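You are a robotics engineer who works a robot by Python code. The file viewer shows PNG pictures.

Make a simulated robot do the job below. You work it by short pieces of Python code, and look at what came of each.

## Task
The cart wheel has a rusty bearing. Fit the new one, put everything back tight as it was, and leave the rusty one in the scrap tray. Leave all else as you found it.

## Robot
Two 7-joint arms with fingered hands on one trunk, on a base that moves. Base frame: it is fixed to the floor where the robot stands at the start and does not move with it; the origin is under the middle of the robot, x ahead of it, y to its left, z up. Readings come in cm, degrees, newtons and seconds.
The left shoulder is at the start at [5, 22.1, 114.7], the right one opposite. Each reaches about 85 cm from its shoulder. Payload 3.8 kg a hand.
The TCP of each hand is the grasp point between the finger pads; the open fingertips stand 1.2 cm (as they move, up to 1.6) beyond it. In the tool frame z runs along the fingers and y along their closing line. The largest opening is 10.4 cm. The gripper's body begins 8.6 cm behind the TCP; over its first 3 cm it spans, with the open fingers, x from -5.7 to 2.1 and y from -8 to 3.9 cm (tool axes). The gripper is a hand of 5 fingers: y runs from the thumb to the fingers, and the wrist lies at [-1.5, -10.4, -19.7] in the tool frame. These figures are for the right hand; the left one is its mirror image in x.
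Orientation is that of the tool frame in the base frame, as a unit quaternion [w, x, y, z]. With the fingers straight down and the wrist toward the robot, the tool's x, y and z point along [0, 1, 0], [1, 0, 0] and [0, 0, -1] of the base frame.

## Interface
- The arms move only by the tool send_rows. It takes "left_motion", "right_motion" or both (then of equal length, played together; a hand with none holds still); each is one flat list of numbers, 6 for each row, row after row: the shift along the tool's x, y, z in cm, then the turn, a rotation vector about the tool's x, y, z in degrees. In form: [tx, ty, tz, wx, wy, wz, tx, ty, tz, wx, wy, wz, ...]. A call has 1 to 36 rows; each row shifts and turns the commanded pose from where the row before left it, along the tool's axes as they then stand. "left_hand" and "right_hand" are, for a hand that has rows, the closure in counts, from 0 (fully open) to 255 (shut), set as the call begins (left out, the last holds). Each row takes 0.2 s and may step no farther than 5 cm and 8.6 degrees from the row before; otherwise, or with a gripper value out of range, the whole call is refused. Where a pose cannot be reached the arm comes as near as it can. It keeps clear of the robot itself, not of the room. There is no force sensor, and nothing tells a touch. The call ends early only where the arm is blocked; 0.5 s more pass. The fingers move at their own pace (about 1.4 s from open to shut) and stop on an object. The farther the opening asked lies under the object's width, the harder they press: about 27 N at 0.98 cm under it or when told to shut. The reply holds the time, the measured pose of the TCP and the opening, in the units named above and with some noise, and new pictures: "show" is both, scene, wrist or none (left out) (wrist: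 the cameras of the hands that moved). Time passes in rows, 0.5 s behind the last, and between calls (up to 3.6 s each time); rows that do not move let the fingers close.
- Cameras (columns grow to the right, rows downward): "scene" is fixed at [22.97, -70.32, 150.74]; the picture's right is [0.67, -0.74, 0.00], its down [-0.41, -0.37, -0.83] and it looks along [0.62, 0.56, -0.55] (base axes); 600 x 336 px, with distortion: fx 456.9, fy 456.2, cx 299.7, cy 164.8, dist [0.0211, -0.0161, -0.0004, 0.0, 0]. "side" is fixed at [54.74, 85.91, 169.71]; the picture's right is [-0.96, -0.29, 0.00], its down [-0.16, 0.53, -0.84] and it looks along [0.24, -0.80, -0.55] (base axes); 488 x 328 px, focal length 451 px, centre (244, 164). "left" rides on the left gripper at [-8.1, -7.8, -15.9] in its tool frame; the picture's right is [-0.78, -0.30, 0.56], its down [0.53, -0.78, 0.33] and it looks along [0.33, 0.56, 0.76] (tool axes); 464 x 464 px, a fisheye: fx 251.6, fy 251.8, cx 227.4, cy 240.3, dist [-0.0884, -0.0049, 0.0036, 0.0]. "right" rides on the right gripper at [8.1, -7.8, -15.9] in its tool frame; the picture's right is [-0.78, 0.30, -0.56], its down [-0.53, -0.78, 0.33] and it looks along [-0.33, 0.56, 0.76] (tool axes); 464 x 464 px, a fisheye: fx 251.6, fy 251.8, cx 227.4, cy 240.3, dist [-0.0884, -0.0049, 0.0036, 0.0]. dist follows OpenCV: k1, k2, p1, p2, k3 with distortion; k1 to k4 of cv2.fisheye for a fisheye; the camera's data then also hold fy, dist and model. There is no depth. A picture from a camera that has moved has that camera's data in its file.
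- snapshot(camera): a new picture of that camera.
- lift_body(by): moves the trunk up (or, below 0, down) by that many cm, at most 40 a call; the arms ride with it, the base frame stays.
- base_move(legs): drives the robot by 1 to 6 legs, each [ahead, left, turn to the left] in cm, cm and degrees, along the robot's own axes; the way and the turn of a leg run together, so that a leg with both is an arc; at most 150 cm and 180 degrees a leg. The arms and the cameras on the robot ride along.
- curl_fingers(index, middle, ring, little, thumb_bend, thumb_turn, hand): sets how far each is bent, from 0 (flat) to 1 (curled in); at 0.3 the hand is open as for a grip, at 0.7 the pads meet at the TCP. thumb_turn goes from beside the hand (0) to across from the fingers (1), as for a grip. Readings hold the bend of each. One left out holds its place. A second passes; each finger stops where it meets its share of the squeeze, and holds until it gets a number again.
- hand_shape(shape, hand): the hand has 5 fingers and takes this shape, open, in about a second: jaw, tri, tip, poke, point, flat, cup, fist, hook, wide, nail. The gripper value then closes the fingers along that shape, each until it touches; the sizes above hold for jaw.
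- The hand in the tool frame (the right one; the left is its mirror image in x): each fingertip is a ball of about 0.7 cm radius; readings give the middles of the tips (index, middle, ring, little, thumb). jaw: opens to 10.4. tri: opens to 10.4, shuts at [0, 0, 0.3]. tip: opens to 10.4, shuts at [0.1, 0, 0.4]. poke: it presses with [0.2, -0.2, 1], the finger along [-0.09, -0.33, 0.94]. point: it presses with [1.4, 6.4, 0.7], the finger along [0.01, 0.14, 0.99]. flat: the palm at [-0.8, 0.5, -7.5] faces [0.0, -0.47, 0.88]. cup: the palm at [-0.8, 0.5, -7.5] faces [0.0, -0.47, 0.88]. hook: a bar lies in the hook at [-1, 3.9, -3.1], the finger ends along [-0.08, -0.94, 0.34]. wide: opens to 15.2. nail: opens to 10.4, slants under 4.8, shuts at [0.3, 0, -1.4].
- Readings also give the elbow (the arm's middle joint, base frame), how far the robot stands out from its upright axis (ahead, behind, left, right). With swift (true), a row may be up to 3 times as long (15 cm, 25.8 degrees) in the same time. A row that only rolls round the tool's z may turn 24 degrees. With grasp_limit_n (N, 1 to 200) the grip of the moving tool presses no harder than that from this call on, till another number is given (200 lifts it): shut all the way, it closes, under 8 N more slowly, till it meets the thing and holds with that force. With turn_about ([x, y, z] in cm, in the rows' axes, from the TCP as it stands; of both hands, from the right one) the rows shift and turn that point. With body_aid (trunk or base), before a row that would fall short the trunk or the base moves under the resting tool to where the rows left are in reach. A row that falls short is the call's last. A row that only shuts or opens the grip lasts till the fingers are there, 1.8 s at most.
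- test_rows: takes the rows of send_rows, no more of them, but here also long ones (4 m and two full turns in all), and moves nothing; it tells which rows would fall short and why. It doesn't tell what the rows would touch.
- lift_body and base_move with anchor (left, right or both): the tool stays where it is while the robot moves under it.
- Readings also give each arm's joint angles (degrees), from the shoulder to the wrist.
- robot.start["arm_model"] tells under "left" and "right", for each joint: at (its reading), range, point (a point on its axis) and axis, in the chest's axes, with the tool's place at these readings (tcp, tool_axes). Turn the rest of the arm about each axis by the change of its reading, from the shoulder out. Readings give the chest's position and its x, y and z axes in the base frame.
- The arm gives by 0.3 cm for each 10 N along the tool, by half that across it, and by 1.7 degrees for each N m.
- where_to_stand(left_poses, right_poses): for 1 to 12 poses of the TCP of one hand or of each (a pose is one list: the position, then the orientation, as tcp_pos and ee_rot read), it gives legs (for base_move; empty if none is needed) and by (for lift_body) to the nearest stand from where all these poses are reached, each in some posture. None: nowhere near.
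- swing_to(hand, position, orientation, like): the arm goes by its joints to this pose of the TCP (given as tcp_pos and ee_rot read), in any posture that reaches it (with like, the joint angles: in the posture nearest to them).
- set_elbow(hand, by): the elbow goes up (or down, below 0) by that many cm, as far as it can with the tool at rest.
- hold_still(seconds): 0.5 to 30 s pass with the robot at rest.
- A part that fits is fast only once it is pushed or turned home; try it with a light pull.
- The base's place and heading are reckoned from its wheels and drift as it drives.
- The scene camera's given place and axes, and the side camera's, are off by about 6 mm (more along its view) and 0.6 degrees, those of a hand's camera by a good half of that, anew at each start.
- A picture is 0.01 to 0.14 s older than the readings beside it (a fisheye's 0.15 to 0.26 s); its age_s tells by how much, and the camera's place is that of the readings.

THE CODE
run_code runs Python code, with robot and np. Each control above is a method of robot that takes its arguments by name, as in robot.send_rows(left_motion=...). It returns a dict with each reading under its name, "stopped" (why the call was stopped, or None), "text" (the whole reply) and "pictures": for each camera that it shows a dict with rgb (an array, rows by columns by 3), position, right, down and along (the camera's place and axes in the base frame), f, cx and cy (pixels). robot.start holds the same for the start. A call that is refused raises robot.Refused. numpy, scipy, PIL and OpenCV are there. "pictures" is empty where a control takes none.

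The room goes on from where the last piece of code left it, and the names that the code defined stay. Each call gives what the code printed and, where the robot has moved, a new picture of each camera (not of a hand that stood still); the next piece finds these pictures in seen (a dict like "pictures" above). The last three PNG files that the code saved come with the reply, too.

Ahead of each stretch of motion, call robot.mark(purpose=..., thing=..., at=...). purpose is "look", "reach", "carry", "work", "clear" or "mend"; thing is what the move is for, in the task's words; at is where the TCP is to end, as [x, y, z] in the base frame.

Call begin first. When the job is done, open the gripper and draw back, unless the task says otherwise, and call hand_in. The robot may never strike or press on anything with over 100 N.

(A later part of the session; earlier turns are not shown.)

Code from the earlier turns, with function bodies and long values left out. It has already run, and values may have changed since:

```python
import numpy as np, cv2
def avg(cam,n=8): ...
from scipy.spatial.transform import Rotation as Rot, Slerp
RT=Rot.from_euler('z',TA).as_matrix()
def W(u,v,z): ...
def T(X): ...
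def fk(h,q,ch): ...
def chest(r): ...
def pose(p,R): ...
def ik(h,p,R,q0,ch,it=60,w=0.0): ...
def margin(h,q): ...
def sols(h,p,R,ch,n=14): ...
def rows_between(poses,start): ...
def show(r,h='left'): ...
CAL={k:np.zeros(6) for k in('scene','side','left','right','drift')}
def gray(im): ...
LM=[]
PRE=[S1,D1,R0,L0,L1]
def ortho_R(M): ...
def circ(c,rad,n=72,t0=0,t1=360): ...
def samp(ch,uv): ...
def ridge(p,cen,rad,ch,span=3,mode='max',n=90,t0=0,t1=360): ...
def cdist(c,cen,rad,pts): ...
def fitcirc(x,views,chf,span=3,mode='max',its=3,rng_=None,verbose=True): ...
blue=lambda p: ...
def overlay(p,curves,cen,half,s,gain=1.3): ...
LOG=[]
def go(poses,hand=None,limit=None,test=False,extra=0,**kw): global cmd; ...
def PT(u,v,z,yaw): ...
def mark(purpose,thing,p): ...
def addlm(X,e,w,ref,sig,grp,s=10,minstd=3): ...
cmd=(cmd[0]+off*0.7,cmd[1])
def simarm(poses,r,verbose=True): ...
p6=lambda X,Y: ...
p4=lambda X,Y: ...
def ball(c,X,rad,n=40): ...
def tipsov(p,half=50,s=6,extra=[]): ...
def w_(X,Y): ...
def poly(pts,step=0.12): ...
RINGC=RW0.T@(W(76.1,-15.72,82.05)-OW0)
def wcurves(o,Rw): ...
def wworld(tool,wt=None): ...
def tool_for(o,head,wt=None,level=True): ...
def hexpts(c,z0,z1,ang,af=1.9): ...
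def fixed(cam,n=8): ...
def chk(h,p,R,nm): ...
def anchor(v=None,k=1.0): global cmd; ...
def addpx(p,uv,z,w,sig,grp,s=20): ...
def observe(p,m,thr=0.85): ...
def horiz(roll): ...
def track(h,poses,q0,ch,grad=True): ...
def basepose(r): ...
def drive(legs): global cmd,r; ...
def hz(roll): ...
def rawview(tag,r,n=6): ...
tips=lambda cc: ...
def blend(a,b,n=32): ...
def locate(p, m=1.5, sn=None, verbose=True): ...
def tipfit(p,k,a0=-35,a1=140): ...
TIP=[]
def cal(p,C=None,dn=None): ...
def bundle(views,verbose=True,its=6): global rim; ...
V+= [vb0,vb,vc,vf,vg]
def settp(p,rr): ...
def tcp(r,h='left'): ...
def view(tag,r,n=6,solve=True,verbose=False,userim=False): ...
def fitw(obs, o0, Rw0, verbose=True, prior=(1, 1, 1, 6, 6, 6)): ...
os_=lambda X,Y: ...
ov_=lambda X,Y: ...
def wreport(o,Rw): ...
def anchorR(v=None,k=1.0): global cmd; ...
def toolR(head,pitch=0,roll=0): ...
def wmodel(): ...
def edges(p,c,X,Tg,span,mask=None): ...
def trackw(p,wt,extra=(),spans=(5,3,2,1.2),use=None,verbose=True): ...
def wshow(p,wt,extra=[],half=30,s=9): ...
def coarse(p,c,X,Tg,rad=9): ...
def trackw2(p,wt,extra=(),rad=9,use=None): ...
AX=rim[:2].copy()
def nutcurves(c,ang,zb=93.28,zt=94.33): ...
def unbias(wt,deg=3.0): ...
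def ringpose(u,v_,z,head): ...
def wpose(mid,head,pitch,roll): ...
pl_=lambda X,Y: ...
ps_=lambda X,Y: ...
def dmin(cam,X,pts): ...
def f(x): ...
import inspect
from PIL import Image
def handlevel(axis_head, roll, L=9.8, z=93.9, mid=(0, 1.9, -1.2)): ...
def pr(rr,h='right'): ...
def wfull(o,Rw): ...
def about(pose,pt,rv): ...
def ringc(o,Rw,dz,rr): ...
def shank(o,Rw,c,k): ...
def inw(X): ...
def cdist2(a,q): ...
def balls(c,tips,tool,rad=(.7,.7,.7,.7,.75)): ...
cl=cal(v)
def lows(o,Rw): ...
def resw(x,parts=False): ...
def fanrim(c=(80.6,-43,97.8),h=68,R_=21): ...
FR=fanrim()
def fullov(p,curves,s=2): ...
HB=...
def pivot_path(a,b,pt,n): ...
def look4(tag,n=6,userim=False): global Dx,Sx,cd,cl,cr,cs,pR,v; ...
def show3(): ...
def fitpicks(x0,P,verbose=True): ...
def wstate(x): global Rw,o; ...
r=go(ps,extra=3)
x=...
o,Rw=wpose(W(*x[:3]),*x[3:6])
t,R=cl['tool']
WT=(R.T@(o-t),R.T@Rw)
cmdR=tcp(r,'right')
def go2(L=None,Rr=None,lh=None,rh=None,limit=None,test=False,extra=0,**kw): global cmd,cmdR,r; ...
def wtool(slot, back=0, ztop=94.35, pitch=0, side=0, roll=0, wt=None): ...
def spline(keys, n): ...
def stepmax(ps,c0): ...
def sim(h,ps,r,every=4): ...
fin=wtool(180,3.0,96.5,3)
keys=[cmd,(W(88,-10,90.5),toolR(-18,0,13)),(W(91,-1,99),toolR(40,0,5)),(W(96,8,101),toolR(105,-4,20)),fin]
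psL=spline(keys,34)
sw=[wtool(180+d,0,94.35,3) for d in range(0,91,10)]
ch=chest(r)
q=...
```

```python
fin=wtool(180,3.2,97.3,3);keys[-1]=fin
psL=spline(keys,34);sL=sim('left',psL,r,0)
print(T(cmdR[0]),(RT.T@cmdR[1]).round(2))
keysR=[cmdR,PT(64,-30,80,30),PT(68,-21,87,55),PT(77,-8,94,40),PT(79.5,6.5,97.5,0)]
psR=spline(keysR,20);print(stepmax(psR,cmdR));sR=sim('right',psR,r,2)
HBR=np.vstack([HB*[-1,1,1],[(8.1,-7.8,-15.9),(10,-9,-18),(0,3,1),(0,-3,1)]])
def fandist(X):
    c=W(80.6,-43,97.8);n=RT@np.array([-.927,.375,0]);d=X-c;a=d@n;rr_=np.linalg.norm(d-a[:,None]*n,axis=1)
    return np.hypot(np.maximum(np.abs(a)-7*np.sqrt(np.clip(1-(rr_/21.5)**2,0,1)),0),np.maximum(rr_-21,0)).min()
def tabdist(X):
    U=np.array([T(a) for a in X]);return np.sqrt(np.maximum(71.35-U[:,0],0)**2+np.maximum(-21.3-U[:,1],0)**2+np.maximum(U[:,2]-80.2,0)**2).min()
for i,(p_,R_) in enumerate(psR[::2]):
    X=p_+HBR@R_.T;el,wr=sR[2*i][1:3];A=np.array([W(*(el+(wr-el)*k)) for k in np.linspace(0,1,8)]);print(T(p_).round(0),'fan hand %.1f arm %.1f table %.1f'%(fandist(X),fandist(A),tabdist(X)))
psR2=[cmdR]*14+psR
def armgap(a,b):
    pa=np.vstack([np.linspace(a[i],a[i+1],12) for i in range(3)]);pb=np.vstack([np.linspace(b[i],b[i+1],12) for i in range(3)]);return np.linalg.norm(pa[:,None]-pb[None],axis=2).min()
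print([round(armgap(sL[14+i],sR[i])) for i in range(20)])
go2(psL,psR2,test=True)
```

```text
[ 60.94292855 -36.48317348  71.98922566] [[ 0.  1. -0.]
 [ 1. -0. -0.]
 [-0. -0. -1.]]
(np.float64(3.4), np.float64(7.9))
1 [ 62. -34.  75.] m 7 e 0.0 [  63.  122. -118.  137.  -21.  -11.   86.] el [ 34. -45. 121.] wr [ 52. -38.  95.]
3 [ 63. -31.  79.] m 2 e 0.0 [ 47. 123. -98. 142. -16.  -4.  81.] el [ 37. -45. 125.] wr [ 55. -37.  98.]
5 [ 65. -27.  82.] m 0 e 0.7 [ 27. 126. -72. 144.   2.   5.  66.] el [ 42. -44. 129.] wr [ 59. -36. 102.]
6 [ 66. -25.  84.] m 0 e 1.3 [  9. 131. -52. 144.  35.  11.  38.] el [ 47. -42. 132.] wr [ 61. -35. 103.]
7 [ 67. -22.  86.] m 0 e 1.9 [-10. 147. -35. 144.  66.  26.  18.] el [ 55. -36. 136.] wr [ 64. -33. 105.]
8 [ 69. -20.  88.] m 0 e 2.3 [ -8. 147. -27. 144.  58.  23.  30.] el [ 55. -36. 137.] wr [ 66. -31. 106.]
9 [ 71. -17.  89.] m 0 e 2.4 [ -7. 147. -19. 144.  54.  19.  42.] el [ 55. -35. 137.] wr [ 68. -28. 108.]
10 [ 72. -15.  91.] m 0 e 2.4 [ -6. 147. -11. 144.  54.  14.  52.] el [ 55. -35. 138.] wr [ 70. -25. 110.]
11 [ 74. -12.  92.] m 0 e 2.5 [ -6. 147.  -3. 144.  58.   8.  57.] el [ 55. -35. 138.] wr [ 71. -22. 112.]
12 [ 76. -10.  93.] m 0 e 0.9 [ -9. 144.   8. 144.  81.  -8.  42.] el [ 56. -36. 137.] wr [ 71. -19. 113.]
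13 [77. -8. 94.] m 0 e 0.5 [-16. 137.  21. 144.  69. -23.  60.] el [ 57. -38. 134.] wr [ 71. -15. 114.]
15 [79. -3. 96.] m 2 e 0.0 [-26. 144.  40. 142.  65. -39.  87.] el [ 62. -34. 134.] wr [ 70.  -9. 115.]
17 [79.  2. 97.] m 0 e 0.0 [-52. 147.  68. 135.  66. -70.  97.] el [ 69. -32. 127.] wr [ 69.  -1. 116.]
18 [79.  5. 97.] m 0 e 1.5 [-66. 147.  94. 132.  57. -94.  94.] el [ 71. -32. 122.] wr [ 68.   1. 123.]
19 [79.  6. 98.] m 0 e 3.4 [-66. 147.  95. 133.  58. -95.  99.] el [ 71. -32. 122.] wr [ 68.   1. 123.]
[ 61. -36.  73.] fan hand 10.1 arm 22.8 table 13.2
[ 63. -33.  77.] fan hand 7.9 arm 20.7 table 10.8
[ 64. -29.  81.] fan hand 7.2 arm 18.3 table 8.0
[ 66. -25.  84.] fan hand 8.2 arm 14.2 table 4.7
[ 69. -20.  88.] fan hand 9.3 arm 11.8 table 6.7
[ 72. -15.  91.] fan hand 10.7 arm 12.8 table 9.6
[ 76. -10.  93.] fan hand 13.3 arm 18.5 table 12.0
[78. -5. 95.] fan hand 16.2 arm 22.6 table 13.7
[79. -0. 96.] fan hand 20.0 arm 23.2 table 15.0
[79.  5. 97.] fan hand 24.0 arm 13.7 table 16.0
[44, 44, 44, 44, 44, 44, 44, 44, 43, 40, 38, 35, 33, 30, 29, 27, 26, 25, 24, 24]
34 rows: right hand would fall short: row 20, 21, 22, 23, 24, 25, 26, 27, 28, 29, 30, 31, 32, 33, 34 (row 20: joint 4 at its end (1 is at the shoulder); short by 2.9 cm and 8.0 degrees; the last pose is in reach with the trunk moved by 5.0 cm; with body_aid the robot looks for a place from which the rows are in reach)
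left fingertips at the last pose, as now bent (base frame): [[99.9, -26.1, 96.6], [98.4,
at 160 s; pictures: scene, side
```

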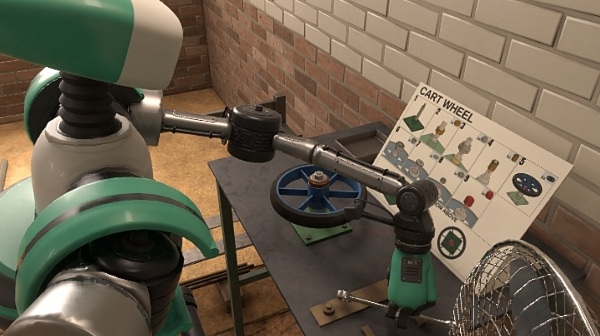

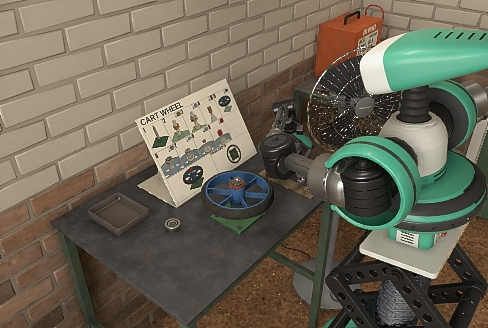

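```python
def fake(r,dz):
    q=dict(r);q['chest position']=list(np.array(r['chest position'])+[0,0,dz]);return q
for dz in (12,):
    rf=fake(r,dz);up=np.array([0,0,dz]);c0=(cmd[0]+up,cmd[1]);cR0=(cmdR[0]+up,cmdR[1])
    keys=[c0,(W(91,-2,99.5),toolR(35,0,6)),(W(96,8,101),toolR(105,-4,20)),fin]
    psL=spline(keys,32);print(stepmax(psL,c0));sL=sim('left',psL+[wtool(180+d,0,94.35,3) for d in range(0,61,10)],rf,3)
    keysR=[cR0,PT(68,-23,86,30),PT(78,-9,91,25),PT(79.5,6.5,97.5,0)]
    psR=spline(keysR,18);print(stepmax(psR,cR0));sR=sim('right',psR,rf,2)
    for i,(p_,R_) in enumerate(psR[::2]):
        X=p_+HBR@R_.T;el,wr=sR[2*i][1:3];A=np.array([W(*(el+(wr-el)*k)) for k in np.linspace(0,1,8)]);print(T(p_).round(0),'fan hand %.1f arm %.1f table %.1f'%(fandist(X),fandist(A),tabdist(X)))
    print([round(armgap(sL[14+i],sR[i])) for i in range(18)])
    for y in range(-60,200,30):
        ss=sols('right',*PT(87.65,17.25,94.5,y),chest(rf),20)
        print(y,[(q.round(0).tolist(),T(fk('right',q,chest(rf))[3][3]).round(0).tolist()) for q in ss if q[5]<0][:1])
```

```text
(np.float64(1.4), np.float64(7.6))
2 [ 88. -10.  97.] m 26 e 0.0 [ 83.   3. -83.  70.  88. -70. -41.] el [ 74.  24. 119.] wr [ 90.  -5. 119.]
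5 [89. -7. 98.] m 38 e 0.0 [ 83.  15. -83.  83.  81. -64. -17.] el [ 74.  30. 119.] wr [ 89.   1. 119.]
8 [91. -3. 99.] m 47 e 0.0 [ 83.  24. -83.  93.  71. -61.   9.] el [ 73.  34. 120.] wr [ 88.   5. 120.]
11 [ 92.   1. 100.] m 46 e 0.0 [ 84.  28. -83.  98.  61. -66.  35.] el [ 72.  37. 120.] wr [ 87.   7. 121.]
14 [ 94.   4. 101.] m 40 e 0.0 [ 85.  29. -82.  98.  57. -75.  55.] el [ 72.  37. 121.] wr [ 87.   8. 122.]
17 [ 95.   7. 101.] m 32 e 0.0 [ 85.  28. -80.  92.  60. -83.  69.] el [ 73.  37. 121.] wr [ 90.   9. 123.]
20 [ 97.   9. 101.] m 27 e 0.0 [ 84.  28. -76.  82.  67. -88.  78.] el [ 73.  36. 121.] wr [ 95.  12. 123.]
23 [ 98.  11. 100.] m 25 e 0.0 [ 81.  27. -71.  70.  77. -90.  83.] el [ 72.  36. 120.] wr [ 99.  17. 122.]
26 [100.  13.  99.] m 25 e 0.0 [ 78.  26. -65.  57.  87. -90.  86.] el [ 72.  36. 118.] wr [103.  24. 119.]
29 [101.  14.  98.] m 24 e 0.0 [ 75.  24. -60.  43.  96. -91.  89.] el [ 72.  35. 117.] wr [104.  29. 114.]
32 [98. 15. 95.] m 28 e 0.0 [ 65.  30. -56.  51. 101. -87.  96.] el [ 69.  38. 114.] wr [101.  32. 109.]
35 [98. 21. 95.] m 46 e 0.0 [ 50.  51. -50.  82. 101. -63. 126.] el [ 61.  47. 113.] wr [ 92.  37. 109.]
38 [95. 25. 95.] m 2 e 0.0 [ 38.  70. -51. 108.  82. -36. 170.] el [ 54.  52. 117.] wr [ 82.  37. 109.]
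(np.float64(3.0), np.float64(6.4))
1 [ 63. -32.  84.] m 8 e 0.0 [  69.  116. -126.  136.  -22.  -18.   87.] el [ 36. -46. 130.] wr [ 53. -35. 104.]
3 [ 65. -27.  85.] m 6 e 0.0 [  59.  107. -112.  138.  -12.  -19.   75.] el [ 41. -47. 130.] wr [ 56. -32. 105.]
5 [ 69. -22.  86.] m 5 e 0.0 [ 51.  98. -97. 139.   7. -23.  57.] el [ 45. -48. 128.] wr [ 60. -29. 106.]
7 [ 72. -18.  88.] m 5 e 0.0 [ 52.  89. -91. 139.  20. -32.  48.] el [ 48. -48. 124.] wr [ 64. -25. 107.]
9 [ 76. -13.  89.] m 6 e 0.0 [ 56.  78. -87. 138.  24. -44.  51.] el [ 52. -47. 121.] wr [ 67. -20. 109.]
11 [78. -9. 91.] m 7 e 0.0 [ 58.  66. -84. 137.  25. -59.  59.] el [ 57. -44. 118.] wr [ 69. -14. 111.]
13 [79. -3. 93.] m 9 e 0.0 [ 60.  52. -82. 135.  23. -75.  69.] el [ 62. -40. 114.] wr [ 70.  -8. 113.]
15 [80.  2. 96.] m 14 e 0.0 [ 61.  36. -81. 130.  22. -92.  78.] el [ 67. -33. 112.] wr [ 69.  -1. 115.]
17 [79.  6. 98.] m 11 e 0.0 [  63.   23.  -80.  124.   22. -104.   85.] el [ 69. -27. 111.] wr [ 69.   5. 117.]
[ 62. -35.  84.] fan hand 7.7 arm 22.9 table 15.2
[ 64. -30.  85.] fan hand 6.8 arm 20.9 table 9.3
[ 67. -25.  86.] fan hand 6.7 arm 18.7 table 5.1
[ 70. -20.  87.] fan hand 7.2 arm 17.1 table 5.6
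[ 74. -15.  88.] fan hand 9.2 arm 17.1 table 7.2
[ 77. -11.  90.] fan hand 10.7 arm 17.5 table 9.0
[79. -6. 92.] fan hand 14.0 arm 16.0 table 11.0
[80. -1. 94.] fan hand 18.5 arm 12.3 table 13.2
[80.  5. 97.] fan hand 23.6 arm 11.6 table 15.6
[44, 44, 44, 44, 44, 44, 42, 40, 37, 35, 33, 31, 29, 27, 26, 25, 24, 24]
-60 [([78.0, -21.0, -90.0, 54.0, 44.0, -111.0, 132.0], [71.0, -5.0, 118.0])]
-30 [([82.0, -9.0, -96.0, 76.0, 42.0, -100.0, 116.0], [73.0, -11.0, 119.0])]
0 [([50.0, -4.0, -66.0, 90.0, 3.0, -95.0, 66.0], [66.0, -14.0, 106.0])]
30 [([93.0, 9.0, -106.0, 95.0, 47.0, -58.0, 73.0], [75.0, -21.0, 124.0])]
60 [([64.0, 13.0, -72.0, 91.0, 49.0, -62.0, 12.0], [70.0, -23.0, 111.0])]
90 [([79.0, 12.0, -87.0, 79.0, 90.0, -52.0, -30.0], [74.0, -22.0, 118.0])]
120 [([79.0, 1.0, -82.0, 58.0, 105.0, -71.0, -71.0], [74.0, -17.0, 118.0])]
150 [([77.0, -21.0, -59.0, 23.0, 82.0, -98.0, -109.0], [71.0, -6.0, 119.0])]
180 []
at 160 s; pictures: none, as the robot has not moved
```

```python
o,Rw=wworld(cmd);Xw=np.vstack([wfull(o,Rw)[0],wfull(o,Rw)[1]]);Xh=cmd[0]+HB@cmd[1].T
g=[(round(fandist(Xh+[0,0,dz]),1),round(fandist(Xw+[0,0,dz]),1)) for dz in range(0,14,2)];print(g)
if min(min(a) for a in g)>1.8:
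    mark('carry','wrench',cmd[0]+[0,0,13])
    r=robot.lift_body(by=13);LOG.append((cmd,r));show(r);show(r,'right');print(r['chest position'],r['chest axes']);pr(r,'left')
    print(T(tcp(r)[0]-cmd[0]),T(tcp(r,'right')[0]-cmdR[0]))
    cmd=(tcp(r)[0],cmd[1]);cmdR=(tcp(r,'right')[0],cmdR[1])
    v=view('up',r,4,userim=False);Image.fromarray(wshow(v,WT)).save('a.png')
```

```text
[(np.float64(2.8), np.float64(7.5)), (np.float64(2.2), np.float64(6.7)), (np.float64(1.9), np.float64(6.1)), (np.float64(1.7), np.float64(5.6)), (np.float64(1.7), np.float64(5.3)), (np.float64(1.8), np.float64(5.1)), (np.float64(2.1), np.float64(5.0))]
at 160 s; pictures: none, as the robot has not moved
```

```python
ps=spline([cmd,(W(87.5,-8.5,87),toolR(-15,0,12))],4)
o,Rw=wworld(ps[-1]);Xh=ps[-1][0]+HB@ps[-1][1].T;print([round(fandist(Xh+[0,0,dz]),1) for dz in range(0,14,2)],T(o).round(1),stepmax(ps,cmd))
mark('carry','wrench',ps[-1][0]+[0,0,13])
go2(ps)
r=robot.lift_body(by=13);LOG.append((cmd,r));show(r);show(r,'right');print(r['chest position'],r['chest axes']);pr(r,'left')
print(T(tcp(r)[0]-cmd[0]),T(tcp(r,'right')[0]-cmdR[0]))
cmd=(tcp(r)[0],cmd[1]);cmdR=(tcp(r,'right')[0],cmdR[1])
v=rawview('up',r,4);v['pre']=3;Image.fromarray(overlay(v,wfull(*wworld(cal(v)['tool'])),cal(v)['tool'][0]+cal(v)['tool'][1]@[-5,-1,0],100,6)).save('a.png')
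```

```text
[np.float64(8.9), np.float64(8.7), np.float64(8.6), np.float64(8.7), np.float64(8.9), np.float64(9.3), np.float64(9.8)] [ 97.4 -13.3  87. ] (np.float64(1.8), np.float64(5.6))
t 161.0 stopped None | tcp(uvz) [87.5  -8.7  86.84] yaw -105.2 z [ 0.051  0.199 -0.979] | w 0.34 | q [85.2, 5.8, -83.5, 73.0, 92.6, -71.7, -41.1] elbow [ 75.  25. 109.]
   read-cmd [ 0.   -0.2  -0.16] [-0.15 -0.13  0.15] tips [-1.02, 0.57, 0.45] [0.99, 0.98, 0.27] [-0.03, -0.76, 0.18]
t 163.1 stopped None | tcp(uvz) [87.56 -8.48 99.94] yaw -105.1 z [ 0.057  0.201 -0.978] | w 0.4 | q [64.2, -3.0, -59.2, 62.5, 69.3, -86.1, -50.2] elbow [ 69.  21. 117.]
t 163.1 stopped None | tcp(uvz) [ 61.01 -36.44  84.86] yaw -0.1 z [-0.003  0.002 -1.   ] | w 0.74 | q [73.1, 117.5, -131.8, 129.8, -12.2, -17.6, 83.7] elbow [ 31. -45. 130.]
[37.12, -11.67, 128.6] [[0.922, -0.386, -0.0288], [0.3862, 0.9224, 0.0003], [0.0265, -0.0114, 0.9996]]
163.1 tri 0.4 [0.7, 0.68, 1.0, 1.0, 0.68, 1.0] [[-0.9, 0.55, 0.38], [0.99, 0.98, 0.27], [2.39, -0.44, -6.57], [3.69, -0.56, -7.07], [0.15, -0.65, 0.07]]
[ 0.06274986  0.01511539 12.94314191] [ 0.06990097  0.03824814 12.87000586]
at 163 s; pictures: scene, right, left, side, a.png
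```

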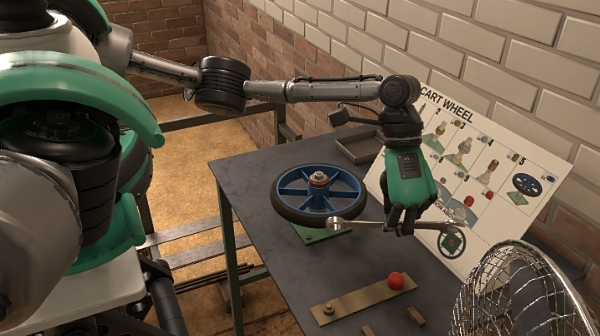

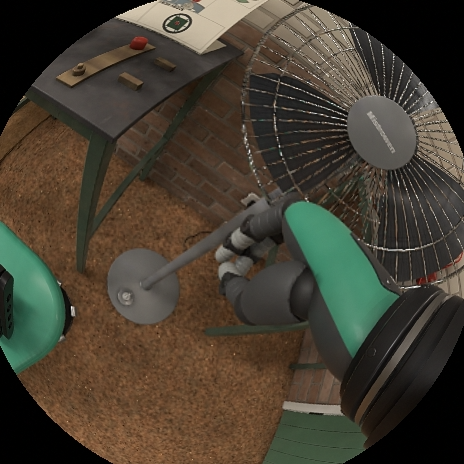

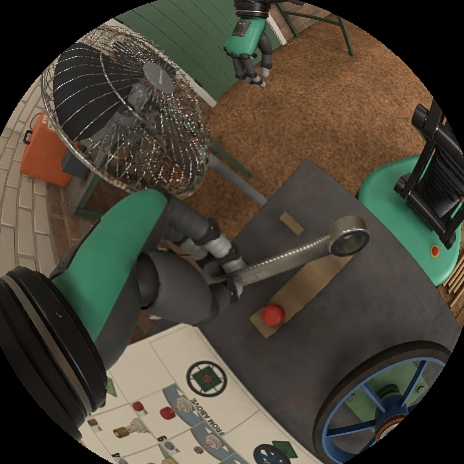

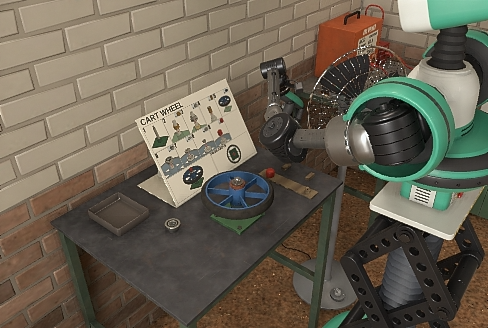

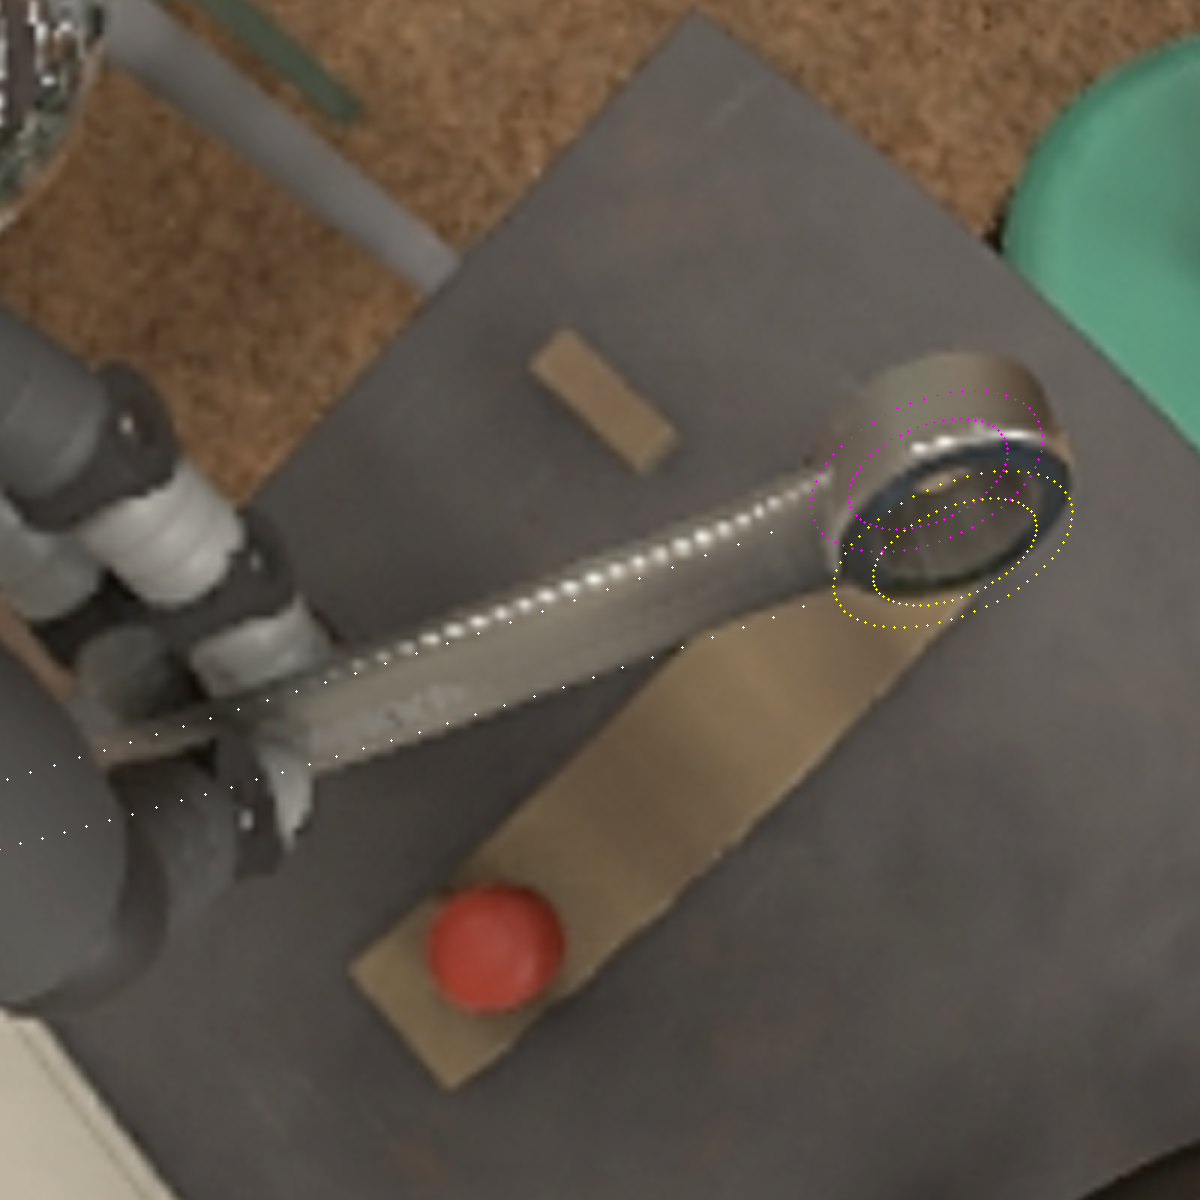

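```python
fin=wtool(180,3.0,97.2,3)
keys=[cmd,(W(91,-1,100.3),toolR(45,0,6)),(W(96,8,100.5),toolR(108,-4,22)),fin]
psL=spline(keys,30);print(stepmax(psL,cmd));sL=sim('left',psL+[wtool(180+d,0,94.35,3) for d in range(0,61,10)],r,3)
keysR=[cmdR,PT(68,-23,87,30),PT(77.5,-9,91.5,25),PT(79.5,6.5,97.5,0)]
psR=spline(keysR,18);print(stepmax(psR,cmdR));sR=sim('right',psR,r,3)
for i,(p_,R_) in enumerate(psR[::3]):
    X=p_+HBR@R_.T;el,wr=sR[3*i][1:3];A=np.array([W(*(el+(wr-el)*k)) for k in np.linspace(0,1,8)]);print(T(p_).round(0),'fan hand %.1f arm %.1f table %.1f'%(fandist(X),fandist(A),tabdist(X)))
print([round(armgap(sL[12+i],sR[i])) for i in range(18)])
psR2=[cmdR]*12+psR
print(robot.test_rows(left_motion=rows_between(psL,cmd),right_motion=rows_between(psR2,cmdR))['text'])
```

```text
(np.float64(1.2), np.float64(7.4))
2 [ 89.  -6. 100.] m 28 e 0.0 [ 60.   5. -57.  74.  64. -81. -31.] el [ 69.  26. 115.] wr [ 89.   1. 121.]
5 [ 90.  -4. 100.] m 35 e 0.0 [ 56.  12. -55.  84.  55. -78. -10.] el [ 67.  29. 113.] wr [ 87.   4. 121.]
8 [ 91.  -1. 100.] m 36 e 0.0 [ 53.  15. -54.  90.  44. -79.  12.] el [ 66.  31. 112.] wr [ 86.   6. 121.]
11 [ 93.   2. 101.] m 30 e 0.0 [ 53.  16. -52.  90.  36. -85.  32.] el [ 66.  31. 112.] wr [ 86.   7. 121.]
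14 [ 95.   6. 101.] m 22 e 0.0 [ 54.  14. -49.  85.  32. -93.  47.] el [ 67.  30. 112.] wr [ 89.   8. 122.]
17 [ 96.   8. 100.] m 16 e 0.0 [ 56.  11. -43.  74.  33. -99.  58.] el [ 68.  29. 113.] wr [ 93.  11. 123.]
20 [ 98.  11. 100.] m 14 e 0.0 [  59.    9.  -36.   60.   37. -101.   65.] el [ 69.  28. 115.] wr [ 98.  15. 122.]
23 [99. 12. 99.] m 14 e 0.0 [  63.    7.  -27.   42.   43. -101.   70.] el [ 70.  28. 117.] wr [102.  21. 119.]
26 [100.  14.  98.] m 4 e 0.3 [ 77.   3. -20.   6.  48. -93.  68.] el [ 72.  26. 124.] wr [104.  28. 116.]
27 [101.  14.  98.] m 4 e 1.1 [ 75.   5. -18.   6.  51. -94.  71.] el [ 72.  27. 123.] wr [103.  29. 114.]
28 [101.  15.  98.] m 4 e 1.6 [ 74.   6. -16.   6.  53. -95.  75.] el [ 71.  28. 122.] wr [103.  31. 113.]
29 [101.  15.  97.] m 4 e 1.9 [ 73.   7. -15.   6.  55. -95.  78.] el [ 71.  28. 122.] wr [102.  32. 112.]
31 [99. 17. 95.] m 0 e 1.5 [ 71.   9. -13.   2.  57. -90.  78.] el [ 71.  29. 121.] wr [101.  35. 108.]
32 [98. 19. 95.] m 0 e 3.2 [ 70.  11. -12.   2.  59. -89.  82.] el [ 71.  30. 121.] wr [100.  37. 107.]
33 [98. 21. 95.] m 0 e 5.2 [ 69.  13. -12.   2.  62. -87.  86.] el [ 70.  32. 120.] wr [ 99.  40. 106.]
34 [97. 22. 95.] m 0 e 7.4 [ 68.  16. -11.   2.  65. -86.  90.] el [ 70.  33. 120.] wr [ 98.  42. 106.]
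35 [96. 24. 95.] m 0 e 9.7 [ 67.  18. -12.   2.  68. -85.  94.] el [ 69.  34. 119.] wr [ 97.  44. 105.]
36 [95. 25. 95.] m 0 e 12.1 [ 65.  19. -12.   2.  71. -84.  98.] el [ 69.  35. 119.] wr [ 96.  46. 104.]
(np.float64(3.0), np.float64(6.4))
2 [ 64. -30.  86.] m 10 e 0.0 [  64.  106. -121.  134.   -5.  -19.   73.] el [ 37. -47. 130.] wr [ 55. -34. 106.]
5 [ 68. -22.  87.] m 10 e 0.0 [  56.   94. -105.  134.   17.  -24.   50.] el [ 43. -48. 127.] wr [ 60. -29. 107.]
8 [ 74. -15.  89.] m 11 e 0.0 [  60.   79. -100.  133.   27.  -36.   48.] el [ 49. -47. 124.] wr [ 66. -22. 109.]
11 [78. -9. 92.] m 14 e 0.0 [ 63.  63. -95. 130.  27. -54.  62.] el [ 56. -43. 121.] wr [ 69. -14. 111.]
14 [79. -1. 95.] m 18 e 0.0 [ 64.  43. -90. 126.  26. -77.  77.] el [ 63. -37. 118.] wr [ 69.  -4. 114.]
17 [79.  6. 97.] m 20 e 0.0 [ 65.  24. -87. 118.  28. -95.  89.] el [ 68. -28. 116.] wr [ 69.   5. 117.]
[ 62. -35.  85.] fan hand 7.6 arm 22.9 table 15.4
[ 66. -27.  86.] fan hand 6.5 arm 19.9 table 7.5
[ 70. -20.  88.] fan hand 7.2 arm 17.4 table 6.6
[ 75. -13.  90.] fan hand 10.0 arm 18.3 table 8.7
[78. -6. 93.] fan hand 14.2 arm 18.6 table 11.4
[79.  2. 96.] fan hand 21.1 arm 14.8 table 14.5
[44, 44, 44, 44, 44, 43, 41, 39, 37, 35, 33, 31, 29, 27, 26, 25, 24, 23]
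left hand would fall short: row 28, 29, 30 (row 28: the arm is stretched; short by 0.7 cm and 7.0 degrees; the last pose is in reach with the trunk moved by -15.0 cm; with body_aid the robot looks for a place from which the rows are in reach)
left fingertips at the last pose, as now bent (base frame): [[99.6, -26.0, 96.6], [98.0, -24.8, 96.5], [100.4, -18.7, 99.4], [99.7, -17.7, 99.8], [99.0, -25.5, 98.0]]
right fingertips at the last pose, as now bent (base frame): [[78.8, -25.4, 97.1], [77.6, -26.7, 97.4], [74.1, -26.8, 103.8], [73.6, -27.8, 104.4], [76.9, -24.9, 98.3]]
at 163 s; pictures: scene, side
```

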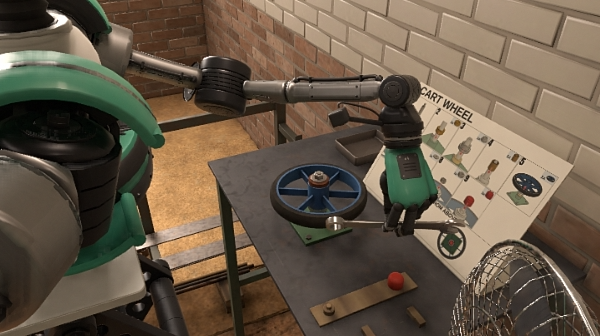

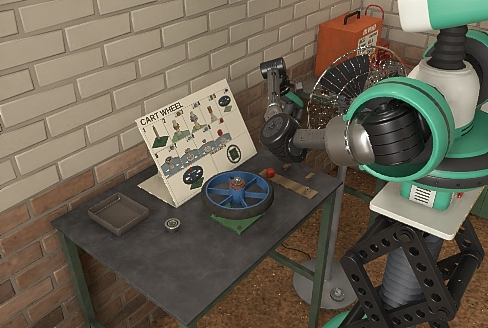

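```python
keys=[cmd,(W(91,-1,100.3),toolR(45,0,6)),(W(96.5,9.5,100.5),toolR(120,-4,30))]
psL=spline(keys,21);print(stepmax(psL,cmd));sL=sim('left',psL,r,0)
keysR=[cmdR,PT(68,-23,87,30),PT(77.5,-10,91.5,25),PT(80.5,-2,95.5,15)]
psR=spline(keysR,17);print(stepmax(psR,cmdR));sR=sim('right',psR,r,0)
print([round(armgap(sL[4+i],sR[i])) for i in range(17)])
psR2=[cmdR]*4+psR
tx=robot.test_rows(left_motion=rows_between(psL,cmd),right_motion=rows_between(psR2,cmdR))['text'];print(tx[:200])
rf=dict(r);rf['chest position']=[40.13,-13.09,115.11];rf['chest axes']=[[0.9131,-0.3822,-0.142],[0.3862,0.9224,0.0003],[0.1309,-0.0551,0.9899]]
sim('right',psR,rf,17)
if 'short' not in tx:
    mark('carry','wrench',psL[-1][0])
    go2(psL,psR2,rh=150)
    v=rawview('swung',r,4);v['pre']=3;Image.fromarray(overlay(v,wfull(*wworld(cal(v)['tool'])),cal(v)['tool'][0]+cal(v)['tool'][1]@[-5,-1,0],100,6)).save('a.png');pr(r,'right')
```

```text
(np.float64(1.1), np.float64(6.9))
(np.float64(2.6), np.float64(5.8))
[44, 42, 41, 39, 38, 36, 34, 33, 31, 30, 28, 26, 25, 24, 22, 21, 20]
every row is in reach
left fingertips at the last pose, as now bent (base frame): [[92.9, -29.4, 99.9], [93.0, -27.5, 99.6], [95.0, -25.3, 106.2], [94.9, -24.0, 106.6], [91.8, -28.5, 100.7]]
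right fin
0 [ 62. -35.  85.] m 0 e 2.6 [ 32. 140. -87. 144.  74.  12.  15.] el [ 38. -40. 133.] wr [ 52. -41. 104.]
1 [ 63. -33.  85.] m 0 e 3.1 [ -0. 145. -68. 144.  88.  33.  10.] el [ 50. -38. 137.] wr [ 54. -40. 104.]
2 [ 64. -30.  86.] m 0 e 3.6 [ -5. 147. -60. 144.  86.  35.  12.] el [ 53. -37. 137.] wr [ 56. -39. 104.]
3 [ 65. -28.  86.] m 0 e 3.9 [ -5. 147. -54. 144.  83.  31.  15.] el [ 53. -37. 137.] wr [ 58. -38. 104.]
4 [ 66. -26.  86.] m 0 e 4.1 [ -5. 147. -47. 144.  81.  27.  18.] el [ 53. -37. 137.] wr [ 61. -37. 105.]
5 [ 67. -24.  87.] m 0 e 4.2 [ -8. 147. -39. 144.  82.  25.  21.] el [ 55. -36. 136.] wr [ 63. -34. 105.]
6 [ 69. -22.  87.] m 0 e 4.1 [ -8. 147. -32. 144.  83.  20.  23.] el [ 55. -36. 137.] wr [ 65. -32. 106.]
7 [ 70. -20.  88.] m 0 e 3.9 [ -8. 147. -24. 144.  88.  14.  23.] el [ 55. -36. 137.] wr [ 67. -30. 107.]
8 [ 72. -18.  88.] m 0 e 3.5 [ -9. 147. -15. 144. 107.   8.  11.] el [ 56. -35. 137.] wr [ 69. -27. 108.]
9 [ 74. -16.  89.] m 0 e 3.1 [-10. 147.  -7. 144. 162.   6. -38.] el [ 56. -35. 137.] wr [ 70. -24. 109.]
10 [ 75. -14.  90.] m 0 e 2.9 [-11. 147.  -4. 144. 164.   8. -37.] el [ 57. -35. 137.] wr [ 70. -23. 109.]
11 [ 76. -12.  91.] m 0 e 3.2 [-12. 147.  -1. 144. 164.  10. -33.] el [ 57. -35. 137.] wr [ 70. -22. 109.]
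12 [ 78. -10.  92.] m 0 e 4.1 [-12. 147.   1. 144. 164.  12. -30.] el [ 57. -35. 137.] wr [ 70. -21. 110.]
13 [79. -8. 93.] m 0 e 5.2 [-13. 147.   4. 144. 164.  13. -26.] el [ 57. -35. 137.] wr [ 71. -20. 110.]
14 [79. -6. 94.] m 0 e 6.4 [-13. 147.   6. 144. 164.  14. -22.] el [ 57. -35. 137.] wr [ 71. -19. 111.]
15 [80. -3. 95.] m 0 e 7.8 [-13. 147.   9. 144. 164.  15. -19.] el [ 58. -34. 137.] wr [ 71. -18. 111.]
16 [80. -2. 96.] m 0 e 8.6 [-13. 147.  10. 144. 164.  16. -16.] el [ 58. -34. 137.] wr [ 71. -18. 111.]
t 167.8 stopped None | tcp(uvz) [ 96.38   9.58 100.47] yaw 27.6 z [-0.404 -0.302 -0.863] | w 0.41 | q [60.1, 12.2, -45.3, 68.6, 40.8, -100.8, 65.9] elbow [ 69.  30. 115.]
   read-cmd [-0.12  0.08 -0.03] [0.09 0.06 0.07] tips [-0.9, 0.67, 0.28] [0.99, 0.98, 0.27] [0.03, -0.66, 0.23]
t 167.8 stopped None | tcp(uvz) [80.39 -1.97 95.71] yaw 15.2 z [-0.002  0.001 -1.   ] | w 4.39 | q [65.0, 47.5, -88.0, 127.1, 30.2, -72.5, 71.3] elbow [ 62. -38. 119.]
   read-cmd [-0.11  0.03  0.21] [ 0.08  0.08 -0.16] tips [0.87, 2.75, 0.42] [-0.81, 2.93, 0.39] [0.03, -3.0, 0.2]
167.8 tri 4.39 [0.54, 0.54, 0.95, 0.96, 0.51, 1.0] [[0.87, 2.75, 0.42], [-0.81, 2.93, 0.39], [-2.37, -0.68, -5.43], [-3.6, -0.81, -6.19], [0.03, -3.0, 0.2]]
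at 168 s; pictures: scene, right, left, side, a.png
```

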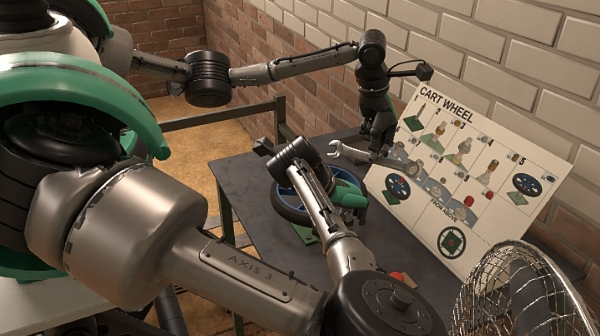

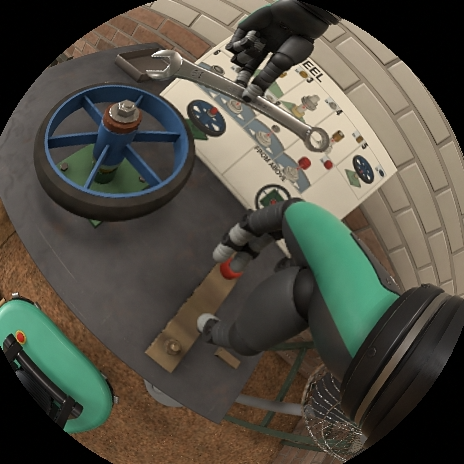

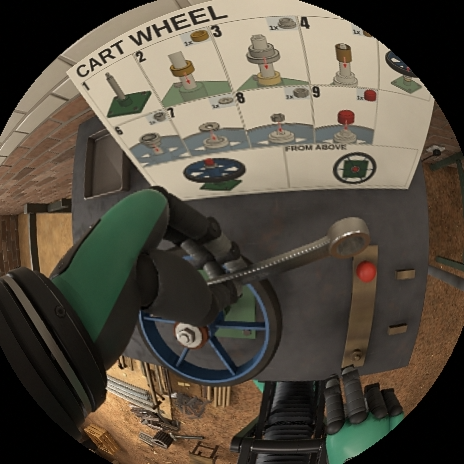

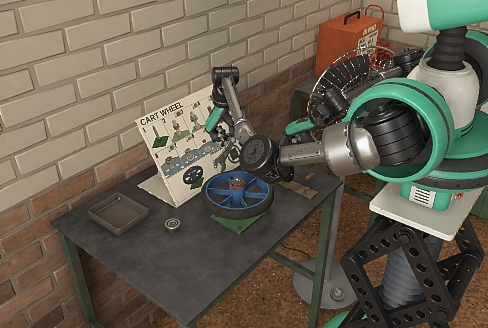

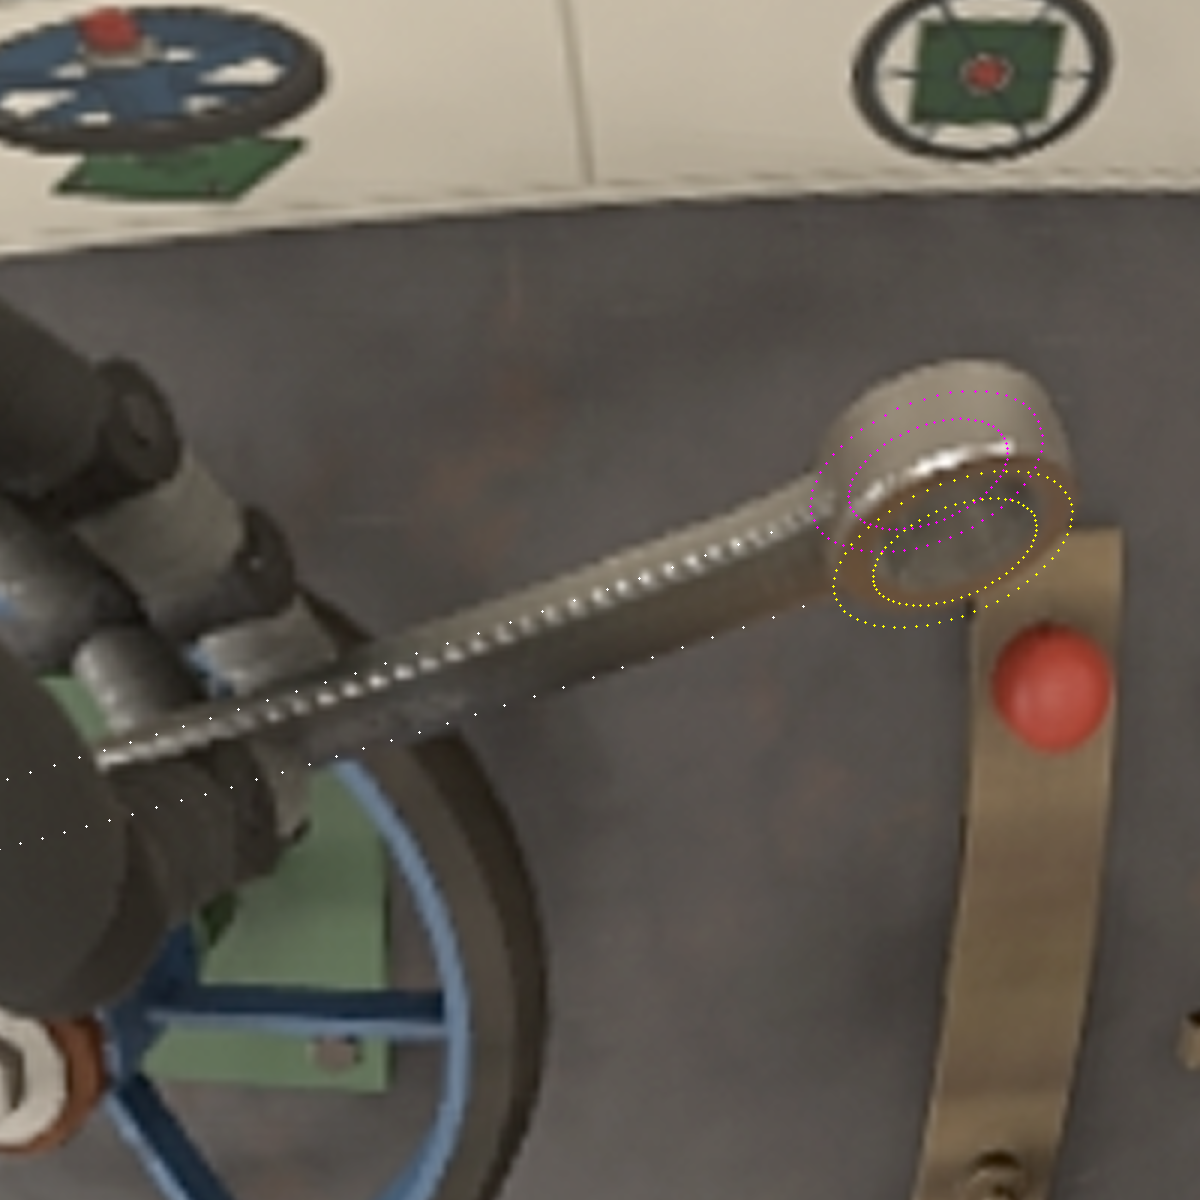

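```python
src=inspect.getsource(bundle)
src=src.replace("        n+=e.size\n        for p in views:","""        n+=e.size
        if TIPR:
            pr_=dict(pz);pr_['kind']='right';kr=6*ks.index('right')
            e=(proj(cal(pr_,C,np.zeros(6)),np.array([a for a,b in TIPR]))-np.array([b for a,b in TIPR]));f.tipr=e;o.append(e.ravel()/0.9)
            if sp is not None: sp+=[(n+a,cc) for a in range(e.size) for cc in range(kr,kr+6)]
            n+=e.size
        for p in views:""",1)
TIPR=[]
exec(src,globals())
def rawR(tag,n=6):
    p=avg('right',n);p['tag']=tag;p['r']={k:v_ for k,v_ in r.items() if k not in('pictures','text')};p['kind']='right';p['pre']=3;p['cmd']=cmdR;settp(p,r);return p
def viewR(tag,n=6,userim=True,verbose=False,m=1.0):
    p=rawR(tag,n);p['norim']=not userim;V.append(p)
    observe(p,m);bundle(PRE+V,verbose,3);observe(p,0.5);bundle(PRE+V,False,3)
    t,R=cal(p)['tool'];print('viewR',len(V)-1,tag,'n',len(p['obs']),'rim',len(p['rim']),'tool',T(t).round(2),'tool-cmd',T(t-cmdR[0]).round(2),np.degrees(Rot.from_matrix(cmdR[1].T@R).as_rotvec()).round(2),'dn',p['dn'].round(2),'cal',CAL['right'].round(2));return p
print(TIP[:3],len(LM),[l['grp'] for l in LM])
w=viewR('r1')
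print({i:w['obs'][i].round(1).tolist() for i in w['obs']},w['err'].round(1).tolist())
cr=cal(w);tp=r['right_fingertips']
Image.fromarray(np.hstack([overlay(w,balls(cr,tp,cr['tool']),cr['tool'][0],70,6,1.5),overlay(w,nutcurves(AX,0)+[circ(AX[0],AX[1],90.56,9.2)] if False else nutcurves(AX,0),W(*AX,93.5),28,15,1.2)])).save('a.png')
```

```text
[(array([-0.66,  2.96,  0.35]), array([227.26069642, 245.94750139])), (array([-0.9 ,  3.25,  0.39]), array([228.75878245, 242.73056983])), (array([0.87, 3.22, 0.43]), array([212.90603025, 253.50413163]))] 55 ['sheet', 'sheet', 'sheet', 'sheet', 'sheet', 'sheet', 'sheet', 'sheet', 'sheet', 'sheet', 'sheet', 'sheet', 'sheet', 'sheet', 'sheet', 'sheet', 'sheet', 'sheet', 'sheet', 'sheet', 'strip', 'strip', 'strip', 'strip', 'wall', 'wall', 'wall', 'wall', 'wall', 'wall', 'floor', 'floor', 'floor', 'floor', 'floor', 'floor', 'floor', 'floor', 'floor', 'floor', 'floor', 'floor', 'plate', 'plate', 'plate', 'plate', 'newbearing', 'table', 'strip2', 'strip2', 'strip2', 'tcorner', 'scratch', 'plate', 'screw']
viewR 49 r1 n 19 rim 58 tool [80.35 -1.99 95.69] tool-cmd [-0.15  0.01  0.19] [ 0.21 -0.08 -0.24] dn [-0.04 -0.03 -0.01  0.11 -0.11 -0.04] cal [-0.13  0.19 -0.02 -0.06  0.41 -0.15]
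{2: [315.1, 71.0], 5: [306.2, 104.3], 7: [362.5, 169.2], 8: [302.8, 74.0], 9: [331.4, 103.7], 10: [358.6, 138.2], 14: [301.6, 164.4], 15: [325.7, 163.4], 17: [208.0, 115.3], 19: [269.3, 161.9], 20: [145.3, 352.4], 21: [170.6, 373.4], 24: [429.4, 148.4], 25: [385.2, 78.7], 34: [44.9, 294.6], 35: [14.8, 275.8], 47: [218.4, 422.0], 48: [169.9, 372.2], 49: [144.5, 351.9]} [[-0.4, 0.1], [-0.4, 0.0], [-0.7, -0.0], [-0.5, -0.1], [-0.5, 0.1], [-0.6, 0.1], [-0.4, 0.0], [-0.7, -0.3], [-0.3, -0.0], [-0.5, -0.1], [0.2, -0.1], [0.3, -0.9], [-0.7, 0.1], [-0.7, -0.2], [-0.3, -0.2], [-0.5, 0.8], [0.0, -0.1], [0.0, -0.8], [0.5, -0.1]]
at 168 s; pictures: a.png
```

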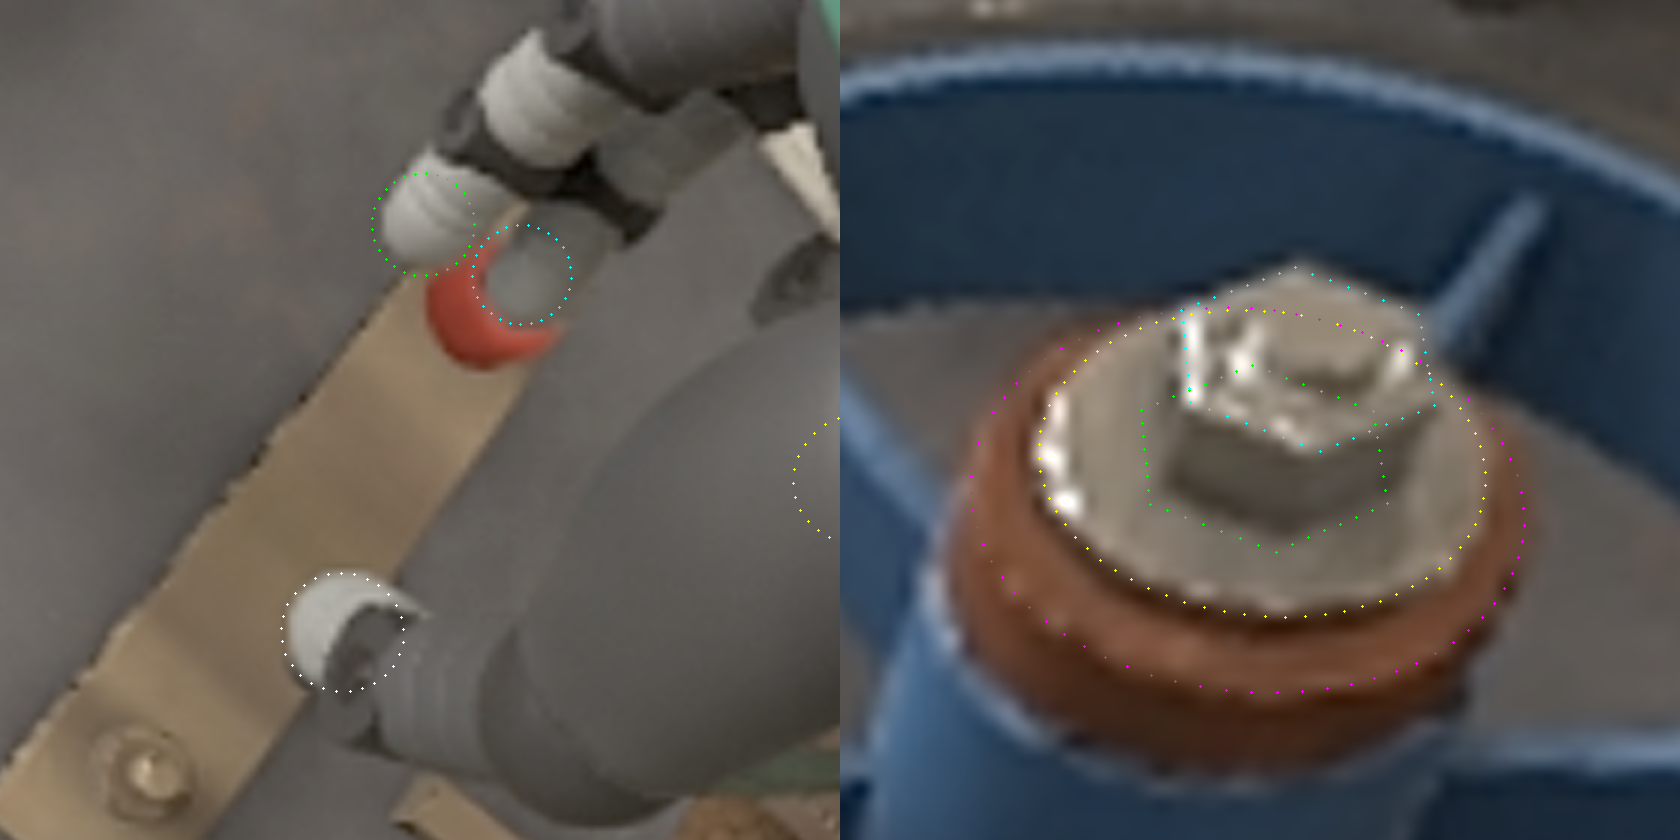

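```python
psR=spline([cmdR,PT(80.5,6.5,97.0,3)],4);sR=sim('right',psR,r,4)
mark('reach','nut',psR[-1][0]);go2(None,psR)
r=robot.lift_body(by=-12,anchor='both');LOG.append((cmd,r));show(r);show(r,'right');print(r['chest position'],r['chest axes'],T(tcp(r)[0]-cmd[0]).round(2),T(tcp(r,'right')[0]-cmdR[0]).round(2))
fin=wtool(180,3.0,97.0,3)
psL=spline([cmd,fin],11);print(stepmax(psL,cmd));sL=sim('left',psL+[wtool(180+d,0,94.35,3) for d in range(0,61,10)],r,2)
tx=robot.test_rows(left_motion=rows_between(psL,cmd))['text'];print(tx[:200])
print([T(wworld(p_)[0]).round(1).tolist() for p_ in psL[::2]])
```

```text
3 [80.  6. 97.] m 24 e 0.0 [ 65.  25. -87. 117.  28. -91.  86.] el [ 68. -28. 116.] wr [ 70.   4. 117.]
t 169.1 stopped None | tcp(uvz) [80.42  6.32 97.31] yaw 2.8 z [-0.001  0.003 -1.   ] | w 4.39 | q [65.0, 26.1, -86.5, 118.0, 28.1, -91.2, 85.8] elbow [ 67. -29. 116.]
   read-cmd [-0.08 -0.18  0.31] [0.03 0.17 0.23] tips [0.87, 2.75, 0.42] [-0.81, 2.93, 0.39] [0.03, -3.0, 0.2]
t 171.6 stopped None | tcp(uvz) [ 96.42   9.54 100.63] yaw 27.8 z [-0.396 -0.304 -0.866] | w 0.43 | q [75.4, 14.6, -43.8, 77.8, 49.6, -115.1, 72.0] elbow [ 73.  31. 107.]
t 171.6 stopped None | tcp(uvz) [80.4   6.25 97.28] yaw 2.8 z [ 0.002  0.003 -1.   ] | w 4.39 | q [77.7, 23.1, -72.9, 126.8, 41.5, -107.9, 84.2] elbow [ 72. -27. 107.]
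[39.68, -12.68, 116.54] [[0.915, -0.3831, -0.1262], [0.3862, 0.9224, 0.0001], [0.1164, -0.0488, 0.992]] [-0.08  0.04  0.13] [-0.1  -0.25  0.28]
(np.float64(0.8), np.float64(7.1))
1 [ 97.  10. 100.] m 0 e 0.0 [  75.   14.  -40.   71.   53. -115.   76.] el [ 73.  31. 107.] wr [ 98.  16. 122.]
3 [98. 11. 99.] m 0 e 0.0 [  74.   14.  -35.   64.   56. -115.   81.] el [ 73.  31. 107.] wr [101.  20. 120.]
5 [99. 13. 99.] m 0 e 0.0 [  73.   14.  -29.   57.   60. -115.   87.] el [ 73.  31. 107.] wr [103.  24. 118.]
7 [100.  14.  98.] m 1 e 0.0 [  72.   14.  -24.   51.   63. -114.   93.] el [ 73.  31. 106.] wr [104.  27. 115.]
9 [101.  15.  97.] m 3 e 0.0 [  70.   14.  -19.   47.   66. -112.  100.] el [ 72.  32. 105.] wr [104.  31. 112.]
11 [98. 15. 95.] m 3 e 0.0 [  59.   17.  -15.   60.   69. -112.  106.] el [ 69.  33. 101.] wr [101.  32. 109.]
13 [98. 19. 95.] m 9 e 0.0 [  46.   22.   -7.   79.   69. -106.  125.] el [65. 36. 97.] wr [ 95.  36. 109.]
15 [97. 22. 95.] m 17 e 0.0 [ 32.  25.   1.  98.  64. -98. 142.] el [59. 38. 93.] wr [ 89.  38. 109.]
17 [95. 25. 95.] m 11 e 0.0 [ 19.  24.   7. 115.  55. -93. 161.] el [54. 38. 91.] wr [ 82.  37. 109.]
every row is in reach
left fingertips at the last pose, as now bent (base frame): [[99.5, -25.7, 96.5], [98.0, -24.8, 96.4], [100.4, -18.6, 99.2], [99.7, -17.7, 99.7], [98.9, -25.4, 97.9]]
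[[92.5, 19.8, 98.7], [91.6, 19.7, 97.6], [90.9, 19.3, 96.9], [90.4, 18.7, 96.6], [90.4, 17.9, 96.7], [90.6, 17.3, 97.0]]
at 172 s; pictures: scene, right, side
```

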